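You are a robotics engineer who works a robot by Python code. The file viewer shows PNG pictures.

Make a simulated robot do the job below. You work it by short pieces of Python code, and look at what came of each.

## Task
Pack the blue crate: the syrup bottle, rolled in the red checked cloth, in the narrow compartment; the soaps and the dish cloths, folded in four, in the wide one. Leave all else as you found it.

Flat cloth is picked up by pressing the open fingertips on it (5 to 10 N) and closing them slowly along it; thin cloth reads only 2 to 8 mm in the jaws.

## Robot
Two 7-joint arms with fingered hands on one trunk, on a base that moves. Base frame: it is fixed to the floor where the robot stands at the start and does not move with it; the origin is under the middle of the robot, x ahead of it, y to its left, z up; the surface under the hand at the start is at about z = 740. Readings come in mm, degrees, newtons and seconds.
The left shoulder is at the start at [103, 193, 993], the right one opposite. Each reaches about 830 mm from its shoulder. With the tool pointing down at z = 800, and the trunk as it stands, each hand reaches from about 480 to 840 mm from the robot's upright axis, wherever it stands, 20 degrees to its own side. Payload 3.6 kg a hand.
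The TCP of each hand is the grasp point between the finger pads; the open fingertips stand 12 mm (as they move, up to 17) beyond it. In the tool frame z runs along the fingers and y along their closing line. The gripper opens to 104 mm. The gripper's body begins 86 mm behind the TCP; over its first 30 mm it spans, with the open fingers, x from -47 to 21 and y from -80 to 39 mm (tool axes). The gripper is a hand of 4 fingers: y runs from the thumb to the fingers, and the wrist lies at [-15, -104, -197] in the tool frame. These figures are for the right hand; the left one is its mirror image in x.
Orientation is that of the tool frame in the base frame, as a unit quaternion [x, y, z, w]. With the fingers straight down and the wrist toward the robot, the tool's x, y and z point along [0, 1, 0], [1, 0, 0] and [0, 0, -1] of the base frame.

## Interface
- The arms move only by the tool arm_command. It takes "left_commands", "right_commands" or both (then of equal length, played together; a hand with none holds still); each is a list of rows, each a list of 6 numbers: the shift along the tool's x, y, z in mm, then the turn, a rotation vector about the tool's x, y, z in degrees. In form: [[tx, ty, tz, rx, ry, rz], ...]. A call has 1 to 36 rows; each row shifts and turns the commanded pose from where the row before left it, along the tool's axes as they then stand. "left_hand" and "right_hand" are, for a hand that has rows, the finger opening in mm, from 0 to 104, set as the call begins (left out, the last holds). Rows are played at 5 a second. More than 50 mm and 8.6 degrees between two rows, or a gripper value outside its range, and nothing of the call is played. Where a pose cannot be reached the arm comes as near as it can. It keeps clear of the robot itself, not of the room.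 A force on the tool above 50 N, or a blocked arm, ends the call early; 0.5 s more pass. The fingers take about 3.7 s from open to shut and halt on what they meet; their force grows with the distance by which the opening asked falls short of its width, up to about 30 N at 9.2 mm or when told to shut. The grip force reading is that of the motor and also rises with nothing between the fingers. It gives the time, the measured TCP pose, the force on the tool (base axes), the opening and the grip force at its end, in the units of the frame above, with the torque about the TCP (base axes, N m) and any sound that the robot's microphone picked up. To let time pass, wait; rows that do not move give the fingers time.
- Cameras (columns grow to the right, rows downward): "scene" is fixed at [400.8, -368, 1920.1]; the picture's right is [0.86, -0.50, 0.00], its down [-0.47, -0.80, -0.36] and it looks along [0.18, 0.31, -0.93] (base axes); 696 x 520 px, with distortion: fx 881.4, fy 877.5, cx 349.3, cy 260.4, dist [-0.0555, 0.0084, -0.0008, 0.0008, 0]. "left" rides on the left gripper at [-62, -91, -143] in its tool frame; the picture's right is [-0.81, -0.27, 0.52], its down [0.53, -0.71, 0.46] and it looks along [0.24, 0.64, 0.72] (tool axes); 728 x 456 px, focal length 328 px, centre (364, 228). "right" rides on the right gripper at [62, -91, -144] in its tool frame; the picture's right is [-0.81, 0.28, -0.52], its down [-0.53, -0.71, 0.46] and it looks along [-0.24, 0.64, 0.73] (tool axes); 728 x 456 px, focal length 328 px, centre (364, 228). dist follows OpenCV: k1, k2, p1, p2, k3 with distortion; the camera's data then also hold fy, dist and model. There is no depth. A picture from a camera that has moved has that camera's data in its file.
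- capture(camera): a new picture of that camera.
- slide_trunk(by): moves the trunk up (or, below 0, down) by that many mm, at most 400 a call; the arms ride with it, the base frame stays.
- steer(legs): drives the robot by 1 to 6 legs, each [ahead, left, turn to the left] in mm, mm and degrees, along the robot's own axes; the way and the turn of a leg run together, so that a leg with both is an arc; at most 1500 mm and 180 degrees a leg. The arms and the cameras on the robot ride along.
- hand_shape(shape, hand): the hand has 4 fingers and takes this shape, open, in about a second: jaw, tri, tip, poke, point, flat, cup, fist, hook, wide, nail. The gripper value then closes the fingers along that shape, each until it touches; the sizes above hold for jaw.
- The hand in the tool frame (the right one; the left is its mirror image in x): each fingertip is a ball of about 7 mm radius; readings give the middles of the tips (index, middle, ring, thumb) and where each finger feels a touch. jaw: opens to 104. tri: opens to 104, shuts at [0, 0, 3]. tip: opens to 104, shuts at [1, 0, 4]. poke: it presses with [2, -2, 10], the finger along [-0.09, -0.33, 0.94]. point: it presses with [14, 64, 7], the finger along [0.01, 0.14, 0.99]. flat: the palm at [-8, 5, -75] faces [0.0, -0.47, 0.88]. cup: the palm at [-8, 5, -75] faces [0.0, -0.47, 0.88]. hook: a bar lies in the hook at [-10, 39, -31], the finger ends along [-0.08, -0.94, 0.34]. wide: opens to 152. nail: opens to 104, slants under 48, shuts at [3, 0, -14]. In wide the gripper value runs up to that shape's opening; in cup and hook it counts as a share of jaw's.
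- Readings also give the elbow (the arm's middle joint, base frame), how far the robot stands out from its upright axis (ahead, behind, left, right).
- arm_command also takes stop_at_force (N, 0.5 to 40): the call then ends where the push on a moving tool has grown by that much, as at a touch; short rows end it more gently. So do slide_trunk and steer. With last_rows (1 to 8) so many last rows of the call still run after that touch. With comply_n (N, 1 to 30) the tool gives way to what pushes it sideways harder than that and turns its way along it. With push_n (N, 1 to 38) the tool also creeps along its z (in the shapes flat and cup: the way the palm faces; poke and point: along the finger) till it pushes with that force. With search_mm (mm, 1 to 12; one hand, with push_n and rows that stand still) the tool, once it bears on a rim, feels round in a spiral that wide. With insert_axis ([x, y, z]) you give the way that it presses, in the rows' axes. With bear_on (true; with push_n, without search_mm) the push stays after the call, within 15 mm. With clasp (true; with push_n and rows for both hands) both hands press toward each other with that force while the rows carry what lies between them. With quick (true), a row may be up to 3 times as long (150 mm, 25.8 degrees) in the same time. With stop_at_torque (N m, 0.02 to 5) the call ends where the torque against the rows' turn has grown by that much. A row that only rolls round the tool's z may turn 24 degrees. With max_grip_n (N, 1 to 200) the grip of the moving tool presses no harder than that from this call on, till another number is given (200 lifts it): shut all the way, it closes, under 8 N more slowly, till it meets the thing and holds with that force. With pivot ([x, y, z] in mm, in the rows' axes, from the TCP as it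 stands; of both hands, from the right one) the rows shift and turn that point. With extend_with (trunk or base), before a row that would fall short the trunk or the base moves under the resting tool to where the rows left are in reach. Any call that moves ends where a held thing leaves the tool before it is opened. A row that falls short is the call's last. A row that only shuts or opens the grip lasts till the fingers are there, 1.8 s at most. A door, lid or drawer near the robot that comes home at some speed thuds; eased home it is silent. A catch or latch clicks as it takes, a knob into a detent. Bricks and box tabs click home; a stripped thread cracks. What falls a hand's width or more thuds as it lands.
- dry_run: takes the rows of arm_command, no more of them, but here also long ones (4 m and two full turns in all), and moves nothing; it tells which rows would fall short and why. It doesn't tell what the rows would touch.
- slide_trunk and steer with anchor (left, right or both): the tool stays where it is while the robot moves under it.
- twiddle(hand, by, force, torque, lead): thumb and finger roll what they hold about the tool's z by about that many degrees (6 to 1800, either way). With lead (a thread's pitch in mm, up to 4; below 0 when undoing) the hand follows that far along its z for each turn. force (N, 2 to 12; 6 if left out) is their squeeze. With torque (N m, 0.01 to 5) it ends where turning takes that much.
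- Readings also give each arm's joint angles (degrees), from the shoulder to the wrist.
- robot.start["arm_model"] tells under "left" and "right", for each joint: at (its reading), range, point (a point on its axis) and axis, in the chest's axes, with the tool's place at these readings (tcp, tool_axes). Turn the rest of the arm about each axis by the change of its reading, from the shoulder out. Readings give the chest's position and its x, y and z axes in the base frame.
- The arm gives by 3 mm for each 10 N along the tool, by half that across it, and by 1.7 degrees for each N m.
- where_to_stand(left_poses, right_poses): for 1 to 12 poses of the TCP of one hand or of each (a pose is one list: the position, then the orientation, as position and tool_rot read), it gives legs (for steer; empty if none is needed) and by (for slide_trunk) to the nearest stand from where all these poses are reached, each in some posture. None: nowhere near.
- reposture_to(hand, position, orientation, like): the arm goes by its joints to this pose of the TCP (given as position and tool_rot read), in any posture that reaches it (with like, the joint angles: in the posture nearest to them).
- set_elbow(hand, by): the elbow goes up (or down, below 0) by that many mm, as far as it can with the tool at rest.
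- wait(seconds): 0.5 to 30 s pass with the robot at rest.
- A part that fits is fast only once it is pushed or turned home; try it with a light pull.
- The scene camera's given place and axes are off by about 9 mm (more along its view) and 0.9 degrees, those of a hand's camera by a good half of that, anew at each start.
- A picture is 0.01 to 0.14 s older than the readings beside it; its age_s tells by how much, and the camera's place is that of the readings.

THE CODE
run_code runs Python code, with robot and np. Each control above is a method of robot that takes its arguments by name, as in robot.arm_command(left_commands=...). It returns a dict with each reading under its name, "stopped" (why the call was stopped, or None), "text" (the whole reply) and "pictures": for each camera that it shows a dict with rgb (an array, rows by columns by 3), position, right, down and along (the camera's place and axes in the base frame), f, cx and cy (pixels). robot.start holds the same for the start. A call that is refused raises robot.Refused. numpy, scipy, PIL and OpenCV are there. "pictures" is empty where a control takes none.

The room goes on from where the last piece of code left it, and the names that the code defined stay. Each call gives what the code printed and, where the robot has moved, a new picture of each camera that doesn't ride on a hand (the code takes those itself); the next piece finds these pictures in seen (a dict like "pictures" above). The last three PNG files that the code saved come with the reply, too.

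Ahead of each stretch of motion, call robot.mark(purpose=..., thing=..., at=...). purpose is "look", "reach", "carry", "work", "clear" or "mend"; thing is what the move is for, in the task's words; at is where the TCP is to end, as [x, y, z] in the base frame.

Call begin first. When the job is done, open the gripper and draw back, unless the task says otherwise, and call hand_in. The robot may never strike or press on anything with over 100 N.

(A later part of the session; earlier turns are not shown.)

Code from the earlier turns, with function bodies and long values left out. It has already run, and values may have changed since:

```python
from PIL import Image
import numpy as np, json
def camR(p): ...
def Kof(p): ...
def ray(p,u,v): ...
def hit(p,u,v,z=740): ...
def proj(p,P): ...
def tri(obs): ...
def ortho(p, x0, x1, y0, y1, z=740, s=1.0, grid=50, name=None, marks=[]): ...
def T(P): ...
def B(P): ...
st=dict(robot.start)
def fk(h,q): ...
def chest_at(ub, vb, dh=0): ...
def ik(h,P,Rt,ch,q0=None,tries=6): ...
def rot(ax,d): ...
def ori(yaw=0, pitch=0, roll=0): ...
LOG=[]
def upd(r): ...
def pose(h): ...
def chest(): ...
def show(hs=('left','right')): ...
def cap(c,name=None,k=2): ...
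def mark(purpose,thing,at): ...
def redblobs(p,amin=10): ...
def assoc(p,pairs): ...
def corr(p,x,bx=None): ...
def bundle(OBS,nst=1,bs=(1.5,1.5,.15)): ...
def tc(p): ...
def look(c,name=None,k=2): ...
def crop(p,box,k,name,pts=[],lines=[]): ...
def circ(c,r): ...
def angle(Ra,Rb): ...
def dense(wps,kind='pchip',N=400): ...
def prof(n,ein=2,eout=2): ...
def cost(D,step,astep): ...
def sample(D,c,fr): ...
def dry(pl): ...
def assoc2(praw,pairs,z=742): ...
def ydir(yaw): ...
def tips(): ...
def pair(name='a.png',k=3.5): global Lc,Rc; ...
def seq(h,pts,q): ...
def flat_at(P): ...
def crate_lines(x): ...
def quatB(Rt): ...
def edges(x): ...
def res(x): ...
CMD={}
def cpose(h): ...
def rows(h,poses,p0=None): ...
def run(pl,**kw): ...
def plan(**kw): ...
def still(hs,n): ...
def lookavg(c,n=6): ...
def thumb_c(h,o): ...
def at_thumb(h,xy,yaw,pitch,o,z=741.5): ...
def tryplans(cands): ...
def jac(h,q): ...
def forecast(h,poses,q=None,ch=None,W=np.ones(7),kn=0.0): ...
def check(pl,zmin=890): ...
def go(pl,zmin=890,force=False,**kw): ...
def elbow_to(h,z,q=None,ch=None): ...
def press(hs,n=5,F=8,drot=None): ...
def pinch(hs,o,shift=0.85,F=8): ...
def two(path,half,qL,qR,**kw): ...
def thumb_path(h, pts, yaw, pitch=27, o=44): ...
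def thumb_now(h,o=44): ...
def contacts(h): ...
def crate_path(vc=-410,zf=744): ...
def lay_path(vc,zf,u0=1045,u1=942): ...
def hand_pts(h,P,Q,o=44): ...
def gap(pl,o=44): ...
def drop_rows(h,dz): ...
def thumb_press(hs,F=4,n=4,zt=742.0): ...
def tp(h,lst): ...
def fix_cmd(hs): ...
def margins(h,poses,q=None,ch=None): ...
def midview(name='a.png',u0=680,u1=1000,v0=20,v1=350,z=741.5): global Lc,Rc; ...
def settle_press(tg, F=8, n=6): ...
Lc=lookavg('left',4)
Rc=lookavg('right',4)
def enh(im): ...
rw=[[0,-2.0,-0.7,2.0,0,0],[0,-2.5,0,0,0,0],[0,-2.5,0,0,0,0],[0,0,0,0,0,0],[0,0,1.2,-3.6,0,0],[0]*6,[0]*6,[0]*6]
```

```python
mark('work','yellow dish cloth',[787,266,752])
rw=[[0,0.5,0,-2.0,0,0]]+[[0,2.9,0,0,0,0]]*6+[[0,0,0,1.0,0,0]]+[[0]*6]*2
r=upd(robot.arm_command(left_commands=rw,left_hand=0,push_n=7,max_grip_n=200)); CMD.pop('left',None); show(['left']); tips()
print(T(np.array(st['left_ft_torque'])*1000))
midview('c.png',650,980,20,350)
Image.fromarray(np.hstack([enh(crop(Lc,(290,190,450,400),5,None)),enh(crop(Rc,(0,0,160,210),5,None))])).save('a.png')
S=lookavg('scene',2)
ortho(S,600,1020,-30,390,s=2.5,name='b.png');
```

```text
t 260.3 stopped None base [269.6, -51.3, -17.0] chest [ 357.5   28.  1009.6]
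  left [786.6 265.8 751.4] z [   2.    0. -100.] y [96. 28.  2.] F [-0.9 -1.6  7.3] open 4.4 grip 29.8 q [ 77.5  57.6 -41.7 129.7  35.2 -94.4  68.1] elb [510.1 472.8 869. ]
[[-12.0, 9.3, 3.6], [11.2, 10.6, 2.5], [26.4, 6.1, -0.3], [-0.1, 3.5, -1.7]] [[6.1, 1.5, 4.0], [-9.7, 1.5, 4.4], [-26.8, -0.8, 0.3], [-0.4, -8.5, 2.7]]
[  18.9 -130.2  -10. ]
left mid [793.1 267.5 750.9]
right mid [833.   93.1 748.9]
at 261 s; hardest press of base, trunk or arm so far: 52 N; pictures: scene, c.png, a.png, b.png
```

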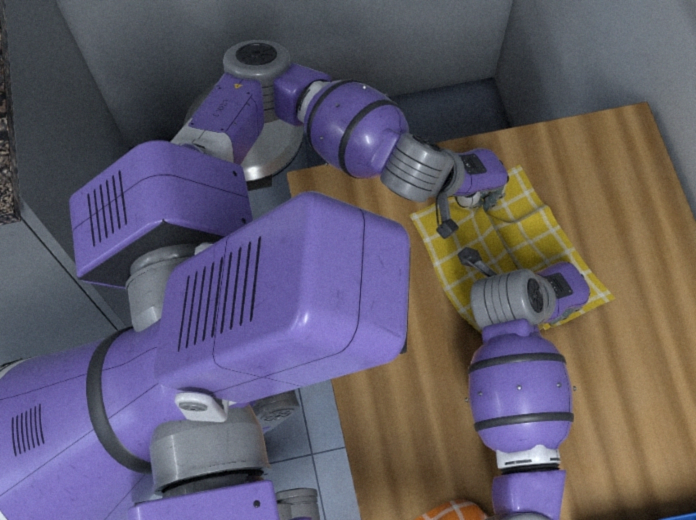

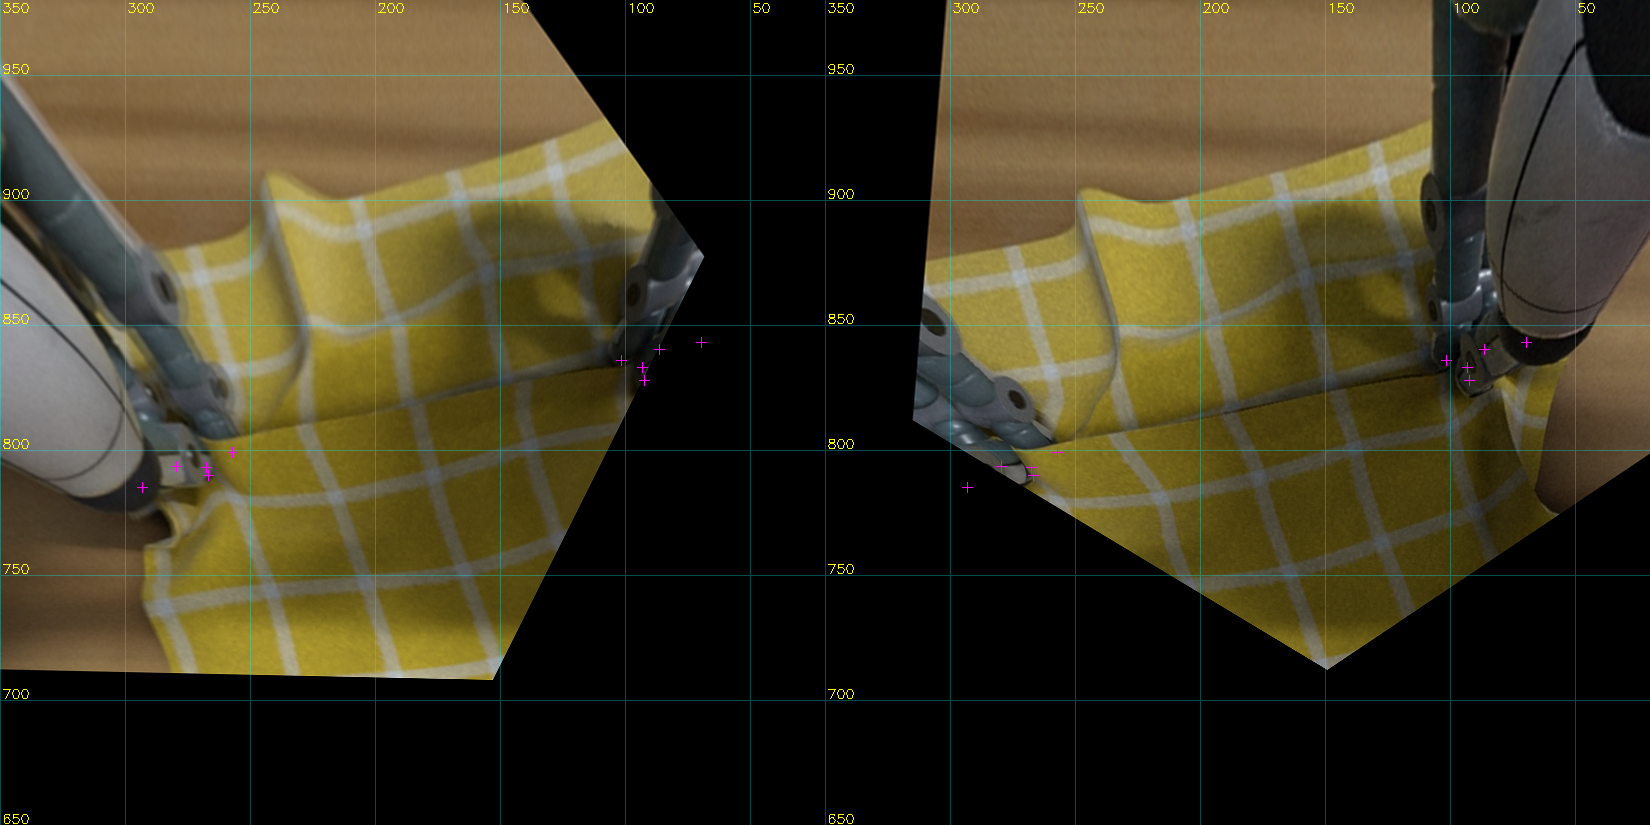

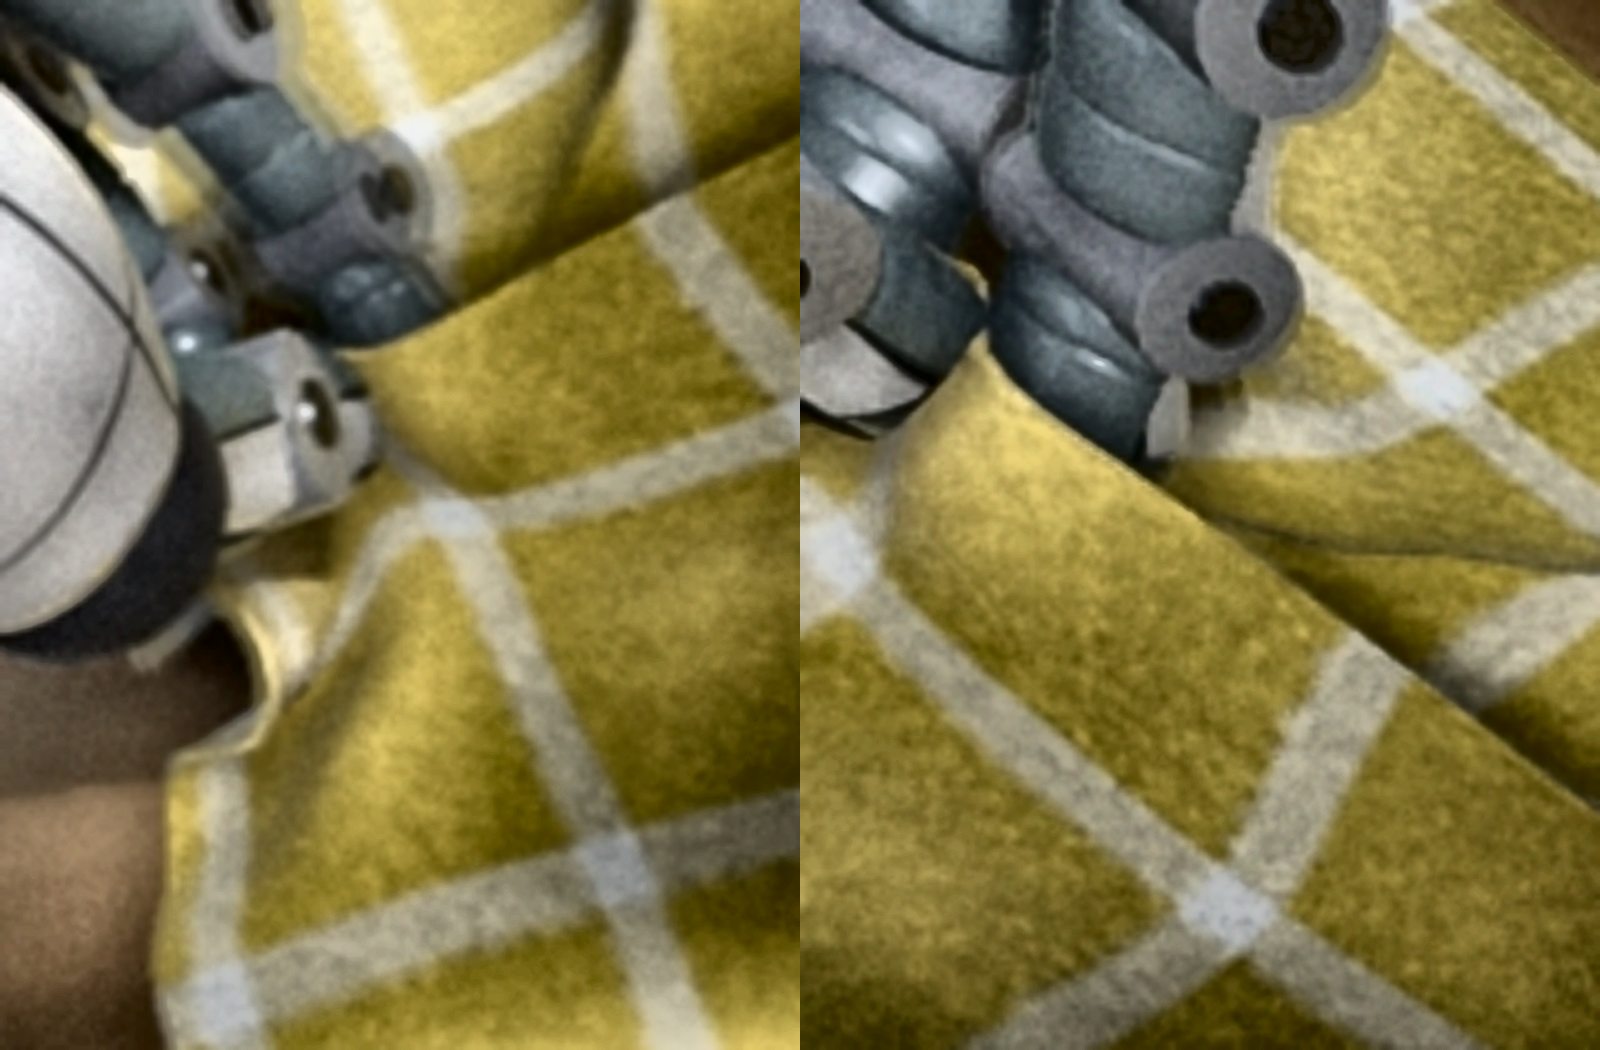

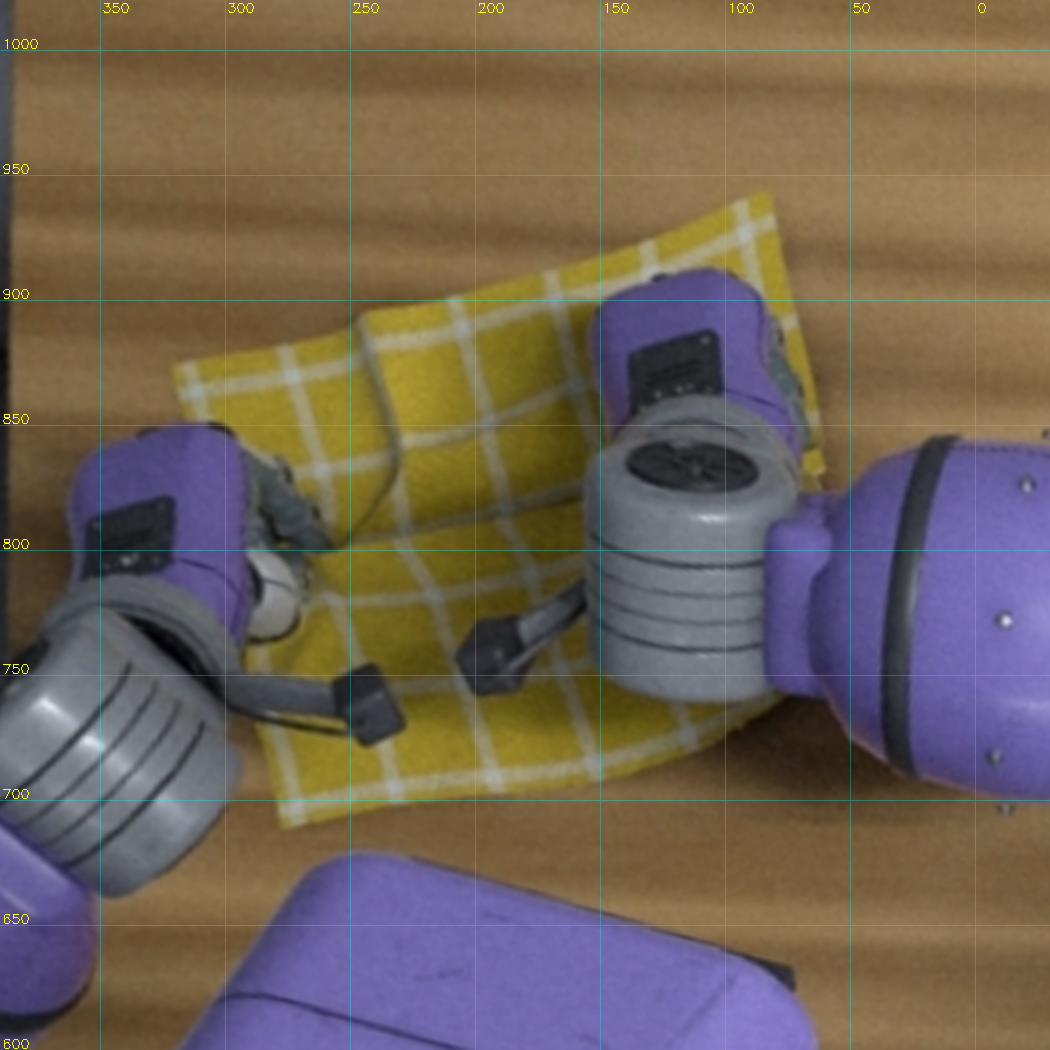

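```python
fix_cmd(['left','right'])
mark('work','yellow dish cloth',[836,96,830])
Qy=ori(16.4,0)
pl=plan(left=[([786.8,265.3,830],Qy)],right=[([836,96,830],Qy)],step=25)
go(pl,zmin=860); tips()
Lc=look('left');Rc=look('right')
Image.fromarray(np.vstack([Lc['rgb'],Rc['rgb']])).resize((1092,1368)).save('b.png')
```

```text
>> left joints allow a turn about the tool's z of: [230.0, -100.0] | right joints allow a turn about the tool's z of: [100.0, -130.0] | hardest press of base, trunk or arm so far: 52 N | stops so far: 1
t 262.6 stopped None base [269.6, -51.3, -17.0] chest [ 358.5   28.2 1009.1]
  left [787.1 265.3 828.8] z [  -1.    0. -100.] y [96. 28. -1.] F [ 0.1 -1.3 -0.4] open 3.4 grip 29.8 q [  89.1   54.3  -36.6  129.    46.5 -107.1   64.3] elb [543.3 463.1 892. ]
  right [836.1  95.8 828.2] z [  -1.   -1. -100.] y [96. 28. -1.] F [ 0.   0.9 -0.2] open 0.0 grip 29.5 q [122.1  15.8 -77.6 100.5  52.6 -86.5  64.7] elb [ 680.2 -223.9  971. ]
   forecast left [  89.3   55.   -37.1  129.2   46.7 -106.1   64.7] [541.  465.1 894.6]
   forecast right [122.   16.  -77.6 100.7  52.5 -86.   64.7] [ 678.6 -225.2  971.4]
[[-7.7, 9.9, 3.6], [11.8, 11.1, 4.0], [27.2, 5.0, 0.1], [0.8, 4.1, -2.3]] [[6.1, 1.5, 4.0], [-9.7, 1.5, 4.4], [-26.8, -0.8, 0.3], [-0.4, -8.5, 2.7]]
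at 263 s; hardest press of base, trunk or arm so far: 52 N; pictures: scene, b.png
```

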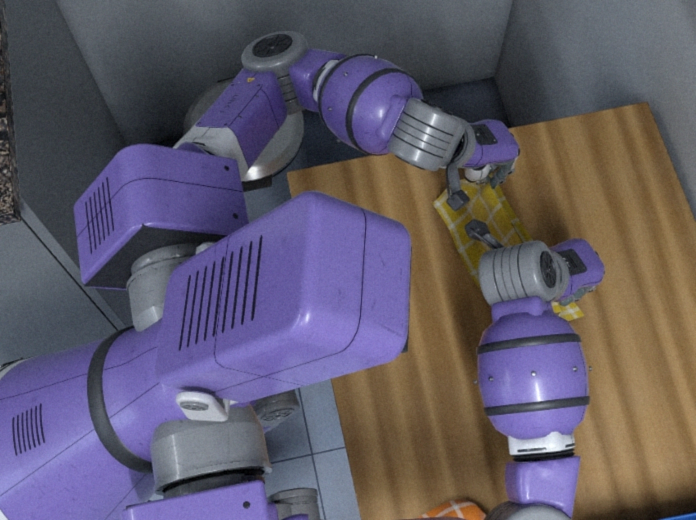

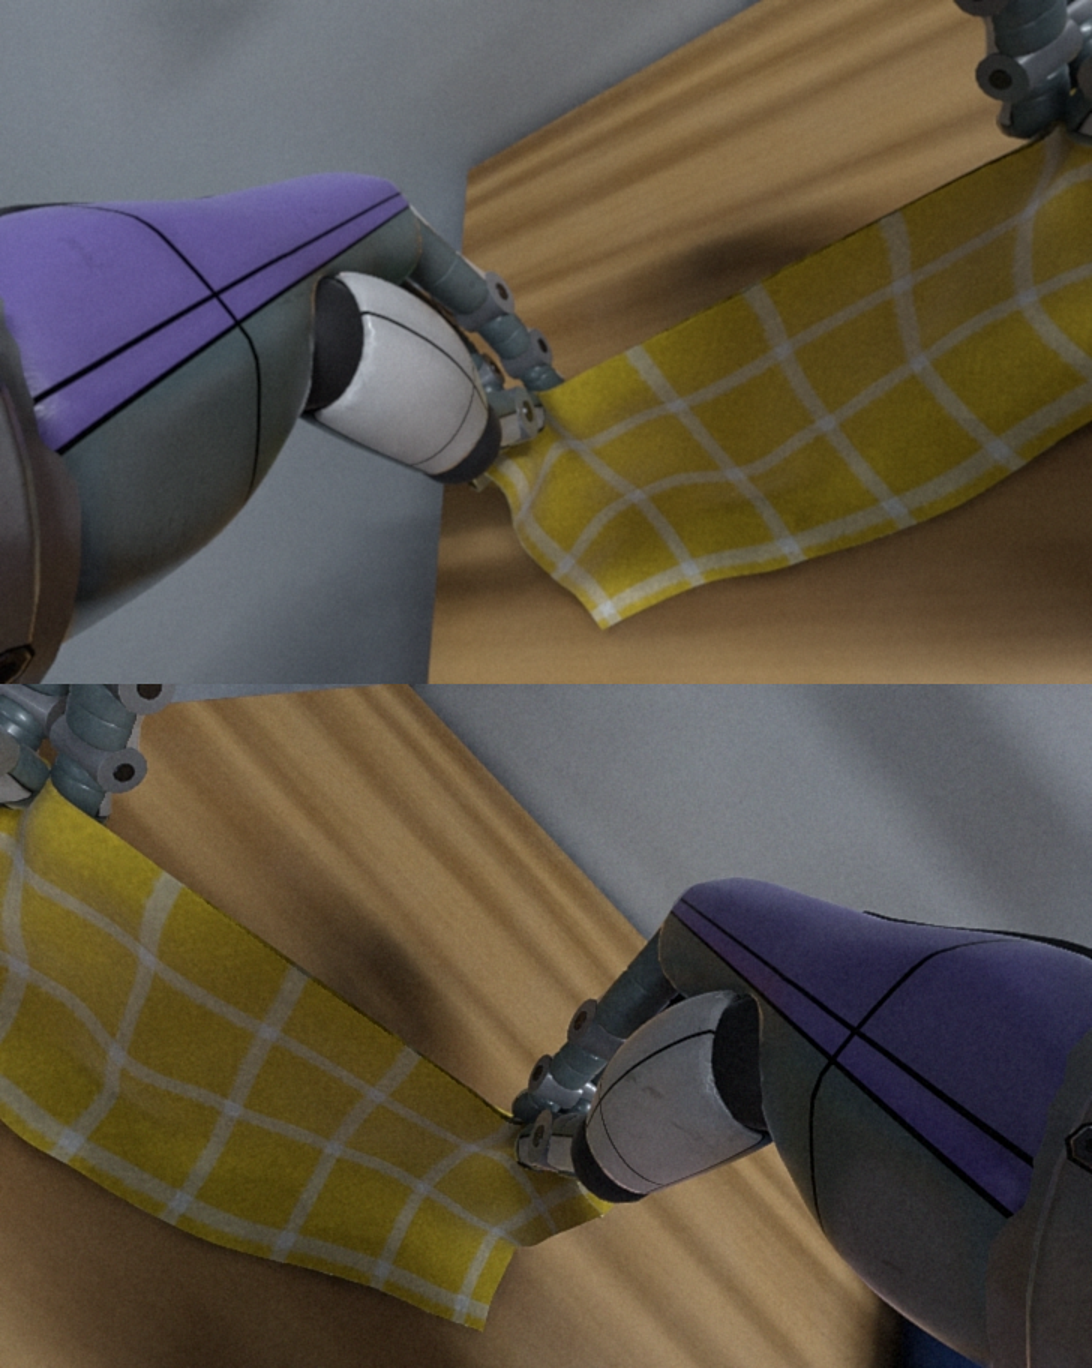

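```python
def rigid(wps,half=88.3):
    L=[];Rr=[]
    for u,v,z,y,p in wps:
        s=np.array([-np.sin(np.radians(y)),np.cos(np.radians(y)),0]); c=np.array([u,v,z],float)
        L.append((c+half*s,ori(y,p))); Rr.append((c-half*s,ori(y,p)))
    return dict(left=L,right=Rr)
w1=rigid([(812,172,868,13,5),(805,110,886,5,5),(800,50,886,0,2)])
pl=plan(**w1,step=32)
for h in pl: print(h,len(pl[h]),margins(h,pl[h]))
w2=rigid([(810,50,868,0,-3),(840,50,835,0,-11),(882,50,790,0,-20),(910,50,765,0,-25),(930,50,759,0,-25)])
p2=plan(**w2,step=22,start={h:pl[h][-1] for h in pl})
for h in pl: print(h,len(p2[h]),margins(h,pl[h]+p2[h]))
```

```text
left 8 (array([ 66.,  57., 103.,  13., 116.,   1., 108.]), 895, array([ 104.,   34.,  -44.,  125.,   48., -114.,   60.]), array([631., 378., 907.]))
right 8 (array([ 44.,  39.,  70.,  22., 106.,  15.,  95.]), 975, array([ 125.,   36.,  -70.,  122.,   58., -100.,   77.]), array([ 642., -326.,  994.]))
left 11 (array([ 61.,  40.,  95.,  13., 112.,   1., 108.]), 895, array([109.,  17., -52.,  61.,  51., -96.,  32.]), array([671., 286., 915.]))
right 11 (array([44., 37., 70., 22., 95., 15., 95.]), 957, array([120.,  14., -75.,  56.,  68., -87.,  40.]), array([ 680., -216.,  959.]))
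at 263 s; hardest press of base, trunk or arm so far: 52 N; pictures: none, as the robot has not moved
```

```python
w1=rigid([(814,172,866,13,9),(812,110,884,5,12),(808,45,884,0,10)])
pl=plan(**w1,step=32)
for h in pl: print(h,len(pl[h]),margins(h,pl[h]))
w2=rigid([(818,45,866,0,5),(847,45,834,0,-6),(888,45,790,0,-18),(915,45,765,0,-25),(935,45,759,0,-25)])
p2=plan(**w2,step=22,start={h:pl[h][-1] for h in pl})
for h in pl: print(h,len(p2[h]),margins(h,pl[h]+p2[h]))
```

```text
left 8 (array([ 68.,  58., 101.,  10., 118.,   5., 108.]), 894, array([ 102.,   35.,  -46.,  129.,   39., -110.,   61.]), array([624., 383., 897.]))
right 8 (array([ 45.,  40.,  70.,  17., 113.,  17.,  92.]), 973, array([124.,  38., -73., 127.,  49., -98.,  79.]), array([ 635., -336.,  988.]))
left 11 (array([ 60.,  38.,  95.,  10., 113.,   5., 108.]), 891, array([110.,  15., -52.,  58.,  50., -96.,  31.]), array([673., 278., 917.]))
right 11 (array([45., 37., 70., 17., 95., 17., 92.]), 959, array([120.,  14., -76.,  54.,  69., -86.,  38.]), array([ 681., -214.,  961.]))
at 263 s; hardest press of base, trunk or arm so far: 52 N; pictures: none, as the robot has not moved
```

```python
mark('work','yellow dish cloth',p2['right'][-1][0])
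pl=plan(**rigid([(814,172,866,13,9),(812,110,884,5,12),(809,52,884,0,10),(818,45,866,0,5)]),step=30,eout=3)
go(pl,zmin=860)
Lc=look('left');Rc=look('right')
Image.fromarray(np.vstack([Lc['rgb'],Rc['rgb']])).resize((1092,1368)).save('a.png')
p2=plan(**rigid([(847,45,834,0,-6),(888,45,790,0,-18),(915,45,765,0,-25),(935,45,759,0,-25)]),step=22)
go(p2,zmin=860)
Lc=look('left');Rc=look('right')
Image.fromarray(np.vstack([Lc['rgb'],Rc['rgb']])).resize((1092,1368)).save('b.png')
S=lookavg('scene',2)
ortho(S,720,1020,-150,250,s=2.8,name='c.png');
```

```text
>> left joints allow a turn about the tool's z of: [220.0, -110.0] | right joints allow a turn about the tool's z of: [110.0, -220.0] | hardest press of base, trunk or arm so far: 52 N | stops so far: 1
t 264.9 stopped None base [269.5, -51.3, -17.0] chest [ 358.5   28.2 1008.9]
  left [818.1 132.8 864.1] z [   8.    0. -100.] y [100.  -0.   8.] F [-0.1 -0.7 -0.2] open 3.2 grip 30.1 q [ 106.5   37.8  -53.2  123.5   45.3 -104.8   63.3] elb [625.7 392.1 917. ]
  right [819.  -43.2 864.2] z [   8.   -0. -100.] y [100.  -1.   8.] F [ 0.   0.6 -0.1] open 0.0 grip 29.7 q [123.1  36.9 -73.3 121.   51.7 -96.5  76.2] elb [ 638.6 -330.7  982. ]
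   forecast left [ 101.2   34.5  -46.4  123.9   41.1 -108.7   59. ] [625.5 378.3 892.8]
   forecast right [123.1  37.2 -73.  121.4  51.9 -96.2  76. ] [ 637.3 -332.4  981.9]
>> left joints allow a turn about the tool's z of: [50.0, -50.0] | right joints allow a turn about the tool's z of: [40.0, -50.0] | hardest press of base, trunk or arm so far: 52 N | stops so far: 1
t 268.4 stopped None base [269.5, -51.3, -17.0] chest [ 358.    28.2 1010.5]
  left [934.5 133.4 756.5] z [-43.   0. -90.] y [ 90.  -0. -43.] F [-0.3 -2.2  0.9] open 3.2 grip 29.8 q [111.6  16.2 -57.3  57.2  54.5 -93.6  32.2] elb [673.9 282.4 926. ]
  right [934.4 -43.6 756.7] z [-42.  -0. -91.] y [ 91.  -0. -42.] F [-0.4  1.6  0.2] open 0.0 grip 30.2 q [119.5  13.8 -75.1  54.1  68.3 -86.1  38.2] elb [ 680.1 -213.5  960. ]
   forecast left [112.3  16.7 -58.4  57.9  55.6 -93.4  33. ] [674.3 285.  928.1]
   forecast right [120.2  13.9 -75.5  54.1  69.  -86.1  38.2] [ 680.6 -214.   961.1]
at 268 s; hardest press of base, trunk or arm so far: 52 N; pictures: scene, a.png, b.png, c.png
```

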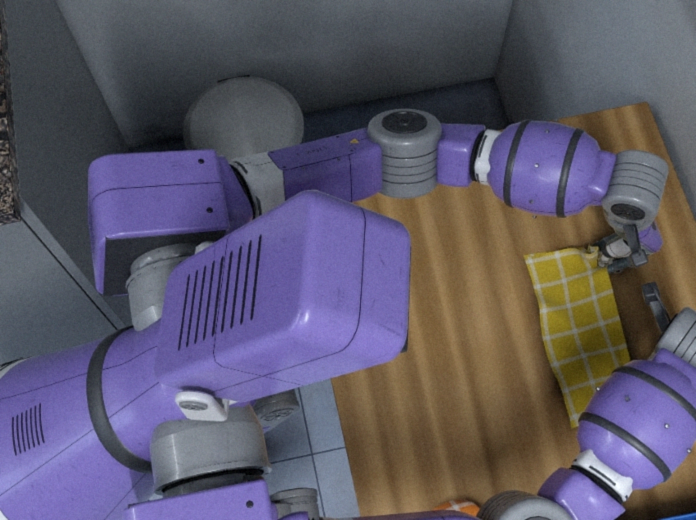

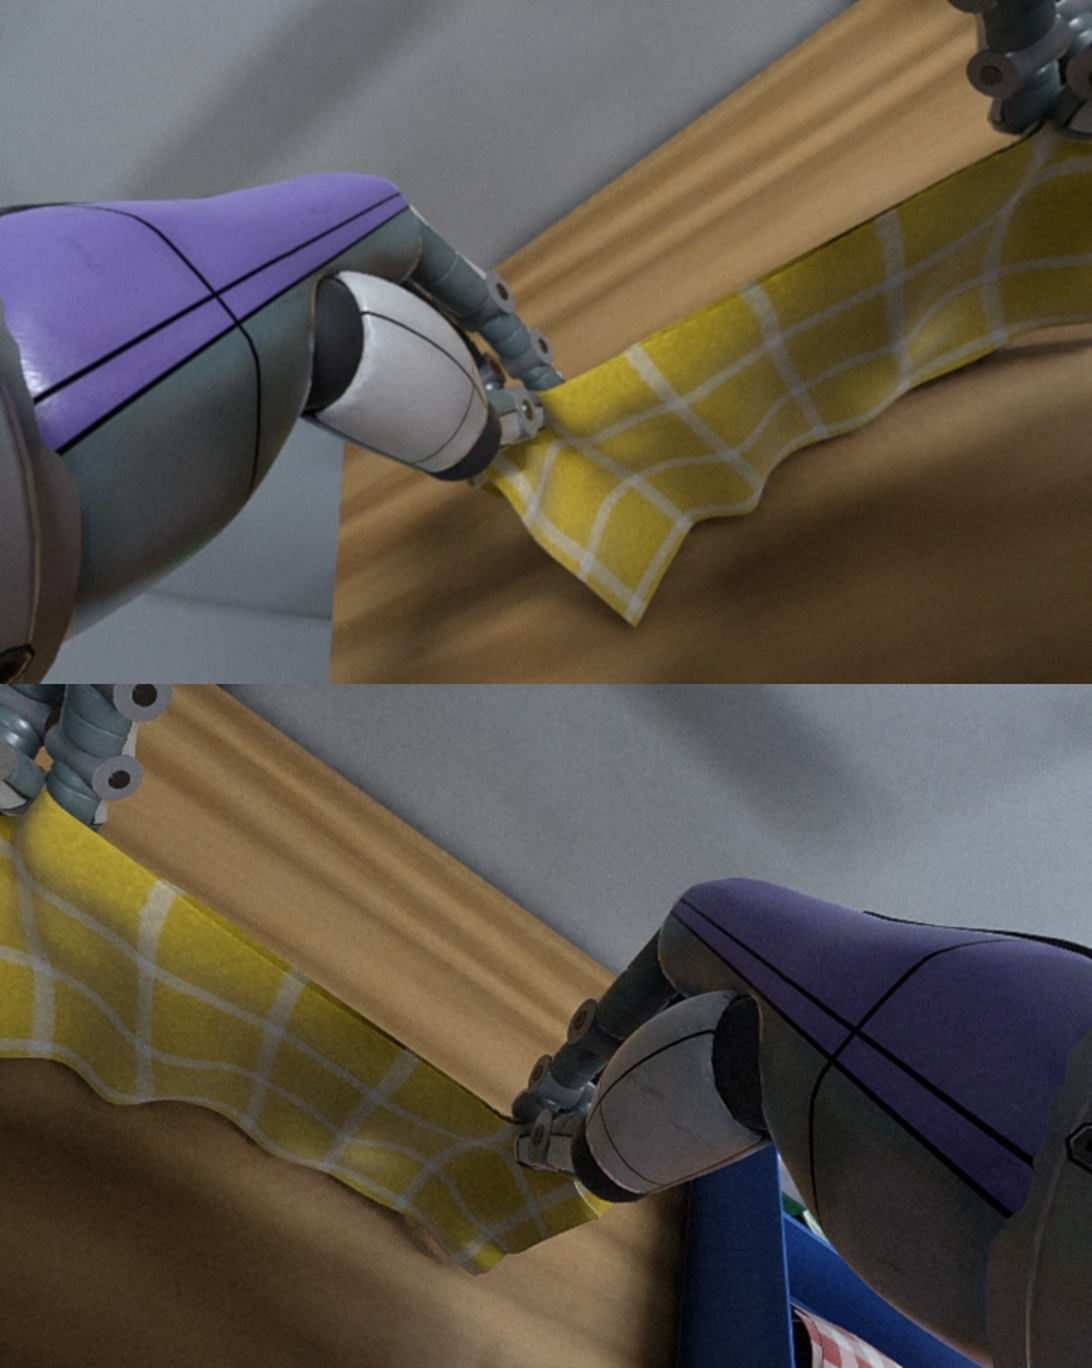

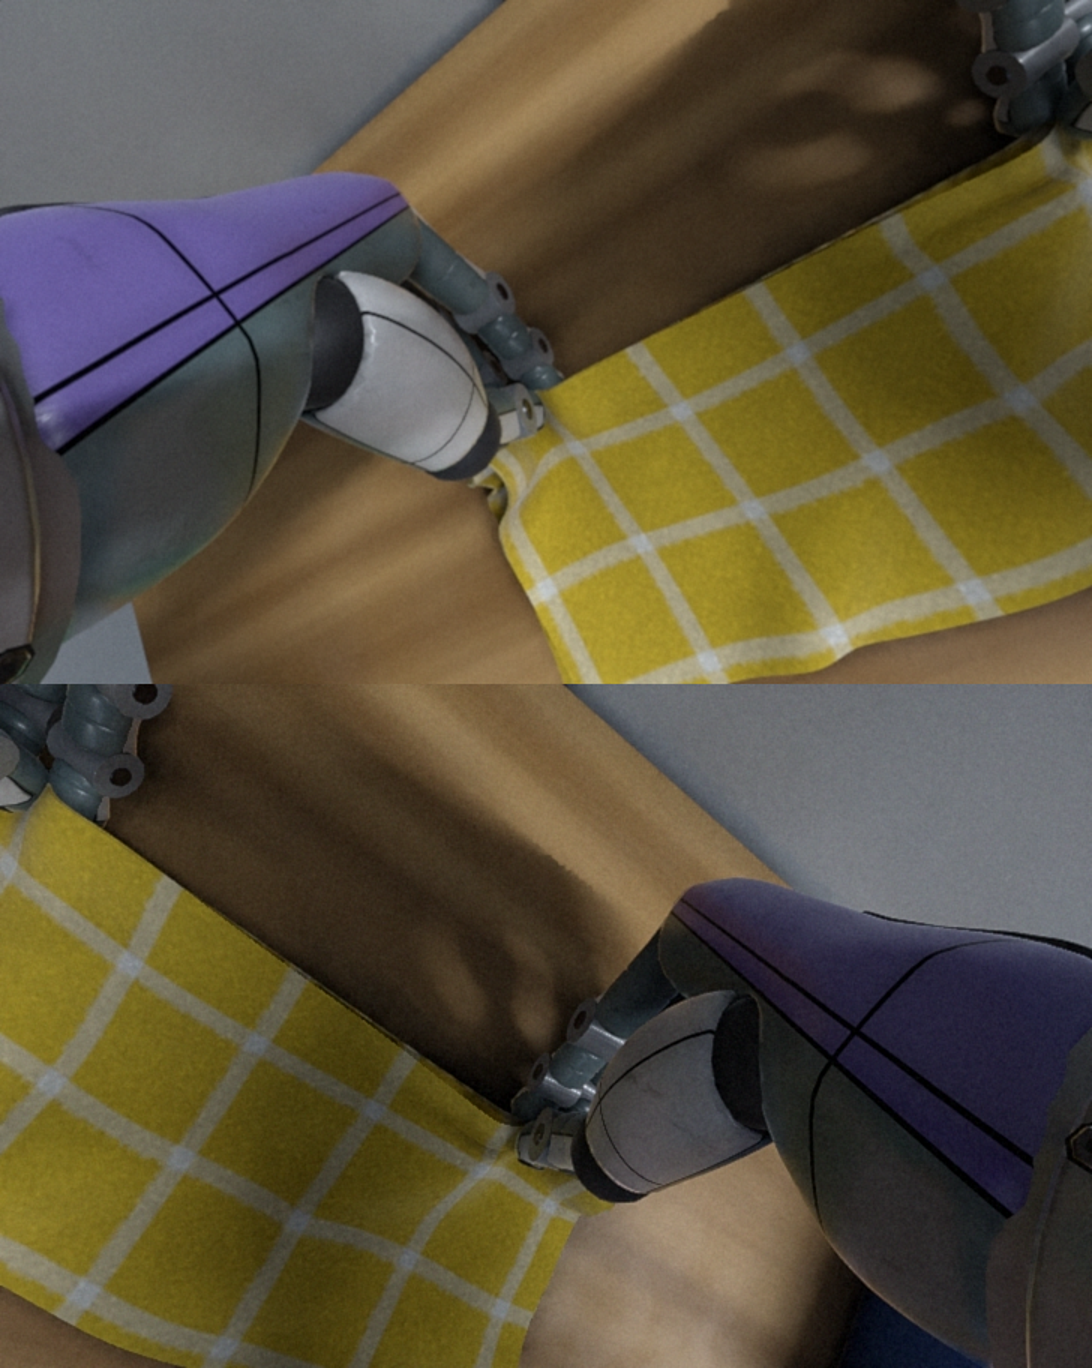

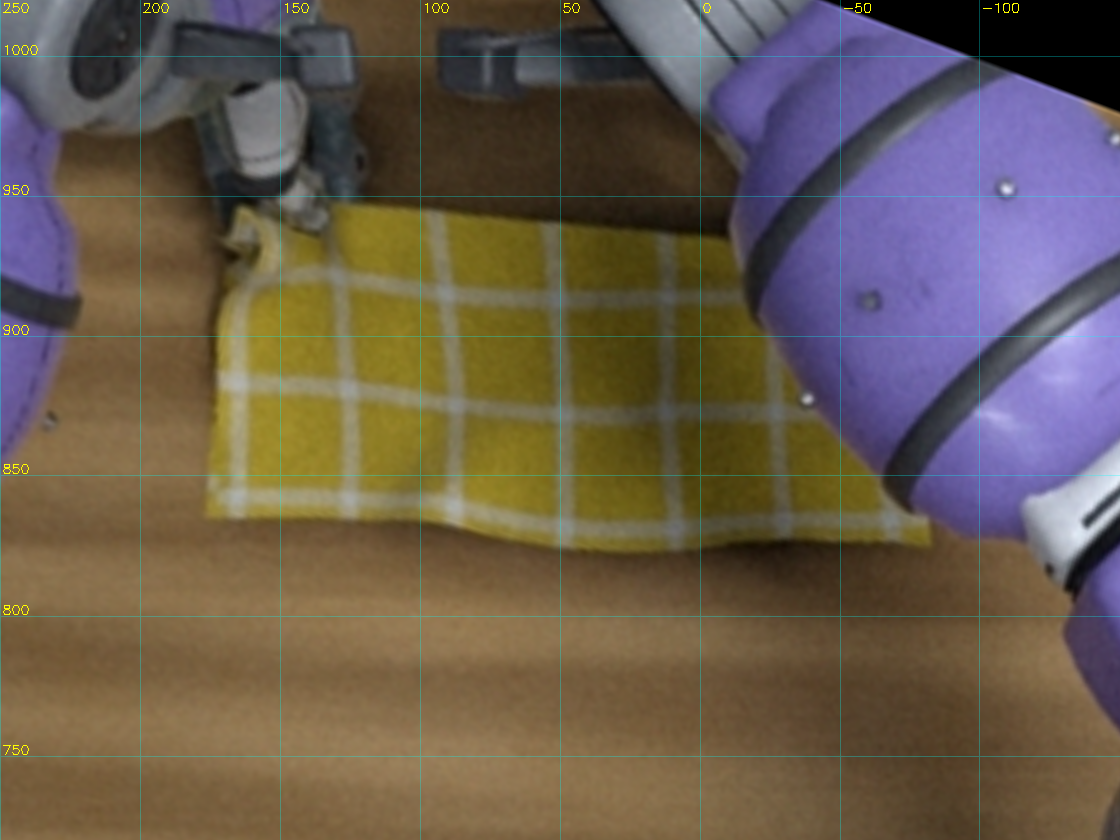

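```python
def release_fwd():
    CMD.clear(); w={}
    for h,s in (('left',1),('right',-1)):
        P,Q=pose(h)
        w[h]=[(P+[12,0,5],ori(0,-25)),(P+[30,0,14],ori(0,-24)),(P+[44,3*s,47],ori(-4*s,-15))]
    pl=plan(**w,n=9,ein=4); return pl
pl=release_fwd()
mark('clear','yellow dish cloth',pl['right'][-1][0])
go(pl,zmin=860,lh=44,rh=44); tips()
Lc=lookavg('left',2);Rc=lookavg('right',2)
Image.fromarray(np.vstack([Lc['rgb'],Rc['rgb']])).resize((1092,1368)).save('b.png')
S=lookavg('scene',3)
ortho(S,720,1020,-150,250,s=2.8,name='c.png');
```

```text
>> left joints allow a turn about the tool's z of: [40.0, -50.0] | right joints allow a turn about the tool's z of: [40.0, -40.0] | hardest press of base, trunk or arm so far: 52 N | stops so far: 1
t 270.7 stopped None base [269.6, -51.3, -17.0] chest [ 358.2   28.2 1010.4]
  left [979.1 136.4 802.5] z [-26.   2. -97.] y [ 96.  -7. -26.] F [ 0.2 -0.6 -0.2] open 44.6 grip 0.0 q [116.1  15.4 -56.2  54.3  51.7 -87.4  26.3] elb [679.5 277.8 950. ]
  right [979.4 -47.3 804. ] z [-26.  -2. -96.] y [ 96.   7. -26.] F [-0.3  0.1  0. ] open 44.1 grip 0.0 q [123.6  12.7 -73.3  50.2  65.1 -80.7  31.5] elb [ 682.5 -207.5  983. ]
   forecast left [116.2  15.9 -56.8  54.9  52.4 -87.1  26.7] [678.8 280.7 951.1]
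   forecast right [123.9  13.3 -74.5  51.2  66.  -80.1  32.3] [ 682.3 -210.5  983.7]
[[-5.5, 29.0, 3.9], [10.7, 29.1, 4.2], [26.0, 29.3, 0.0], [-0.5, -29.9, 3.0]] [[5.7, 29.1, 4.2], [-11.1, 30.1, 3.6], [-28.1, 29.4, -0.4], [0.7, -30.1, 2.6]]
at 271 s; hardest press of base, trunk or arm so far: 52 N; pictures: scene, b.png, c.png
```

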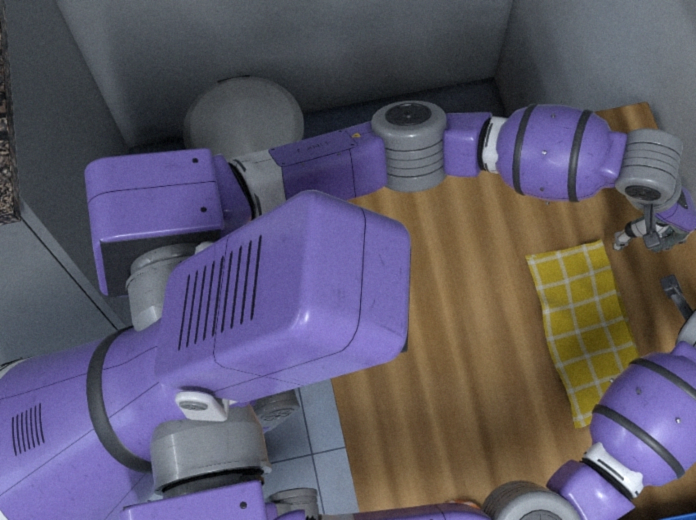

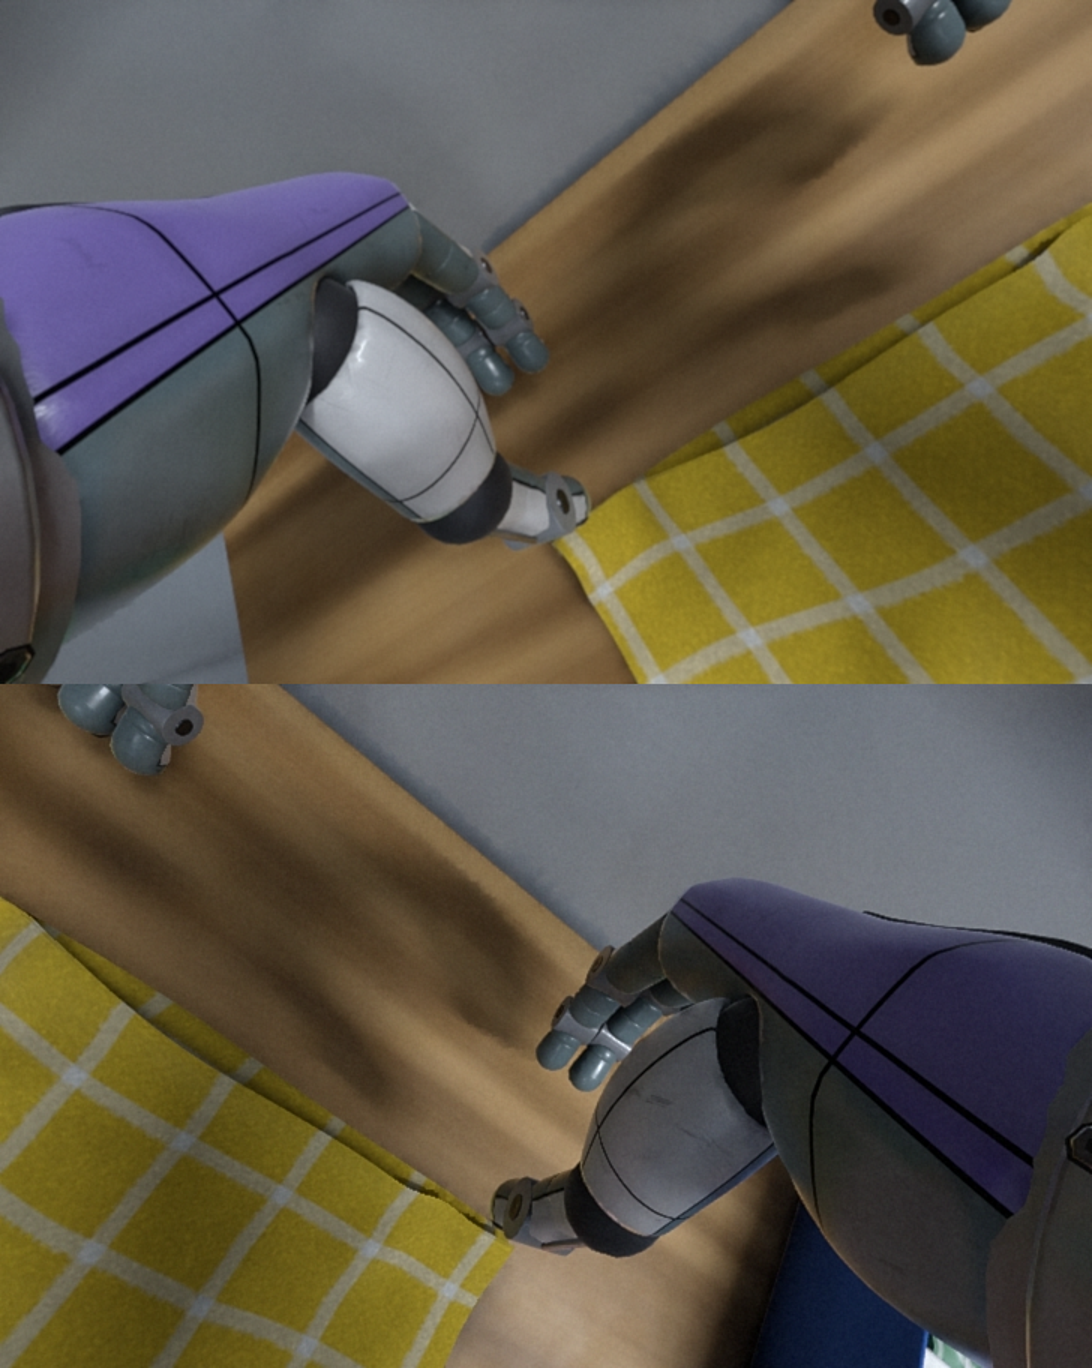

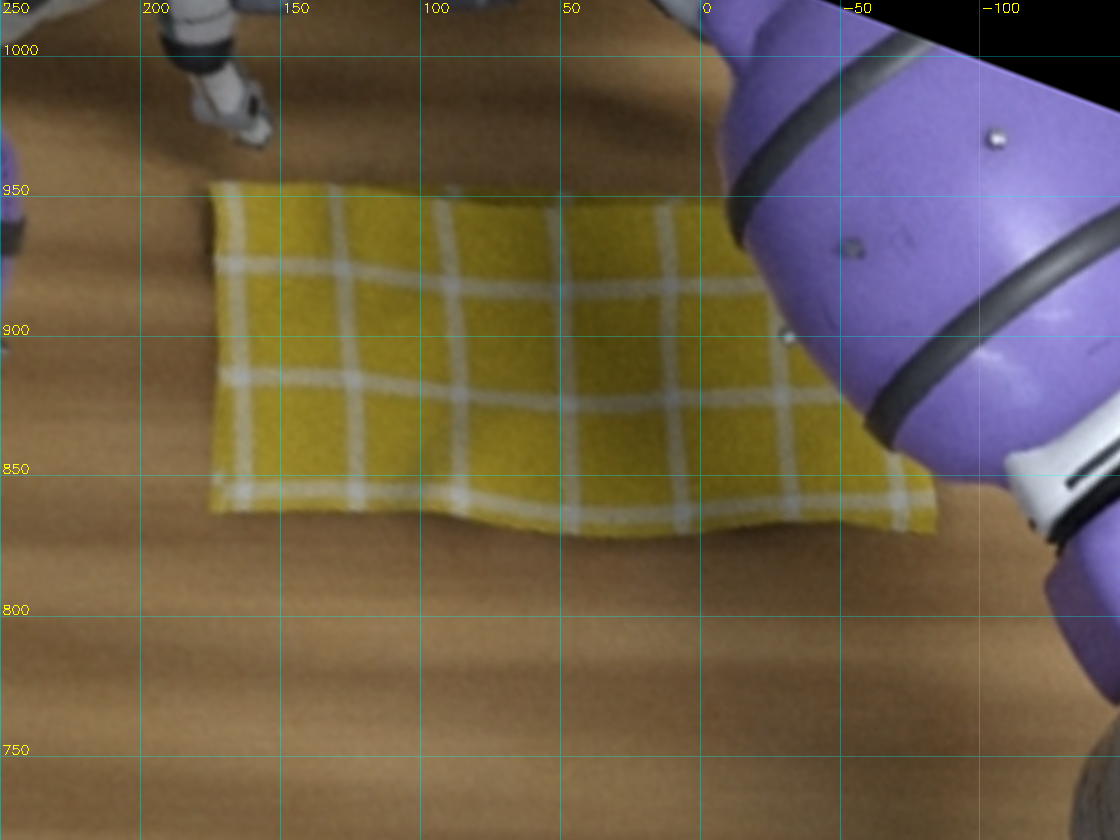

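```python
PR2=np.array([890,46.5,763.]); QR2=ori(90,-0.3)
PLh,QLh=np.array([850,250,845.]),ori(-75,12)
pl=plan(left=[([935,215,838],ori(-35,0)),(PLh,QLh)],right=[([932,-5,815],ori(45,-6)),(PR2+[0,0,22],ori(87,0)),(PR2,QR2)],step=35,astep=8,eout=3)
print(gap(pl),margins('left',pl['left']),margins('right',pl['right']))
mark('reach','yellow dish cloth',PR2)
go(pl,zmin=860); tips()
Lc=lookavg('left',2);Rc=lookavg('right',2)
Image.fromarray(np.vstack([Lc['rgb'],Rc['rgb']])).resize((1092,1368)).save('b.png')
mk=contacts('right'); print(np.round(mk,1))
Image.fromarray(np.hstack([ortho(Lc,790,1000,-110,200,z=744,s=2.6,marks=mk),ortho(Rc,790,1000,-110,200,z=744,s=2.6,marks=mk)])).save('c.png')
```

```text
[76, 95, 125, 158, 158, 153, 147, 140, 133, 127, 124, 127, 135, 138] (array([ 55.,  41.,  91.,  56.,  61.,  28., 123.]), 902, array([ 95.,  50., -33.,  84., 103., -85., -49.]), array([568., 448., 902.])) (array([ 47.,  37.,  74.,  52.,  70.,  35., 122.]), 922, array([111.,  15., -65.,  62.,  94., -76., -50.]), array([ 671., -223.,  922.]))
>> left joints allow a turn about the tool's z of: [120.0, -230.0] | right joints allow a turn about the tool's z of: [180.0, -30.0] | hardest press of base, trunk or arm so far: 52 N | stops so far: 1
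t 273.9 stopped None base [269.6, -51.3, -17.0] chest [ 358.2   28.1 1010.2]
  left [850.3 249.6 844.9] z [  6. -20. -98.] y [ 25. -95.  20.] F [-0.1  0.4 -0.8] open 44.6 grip 0.2 q [ 95.8  50.9 -34.9  84.5 104.2 -84.2 -49.4] elb [566.8 451.4 906. ]
  right [890.   46.1 762.7] z [  -1.   -1. -100.] y [ -0. 100.  -1.] F [-0.1  0.2  0.1] open 44.1 grip 0.1 q [111.7  15.  -64.7  61.5  93.9 -76.3 -50.5] elb [ 672.  -221.2  923. ]
   forecast left [ 94.7  50.  -32.8  84.3 103.2 -85.4 -49.3] [567.6 448.4 901.7]
   forecast right [111.5  15.3 -64.6  62.1  93.7 -75.9 -50.3] [ 671.2 -223.1  922.4]
[[-5.5, 29.0, 3.9], [10.7, 29.1, 4.2], [26.0, 29.3, 0.0], [-0.5, -29.9, 3.0]] [[5.7, 29.1, 4.2], [-11.1, 30.1, 3.6], [-28.1, 29.4, -0.4], [0.7, -30.1, 2.6]]
[[884.2  75.2 758.3]
 [901.   76.2 758.8]
 [918.1  75.6 762.6]
 [889.3  16.  760.4]]
at 274 s; hardest press of base, trunk or arm so far: 52 N; pictures: scene, b.png, c.png
```

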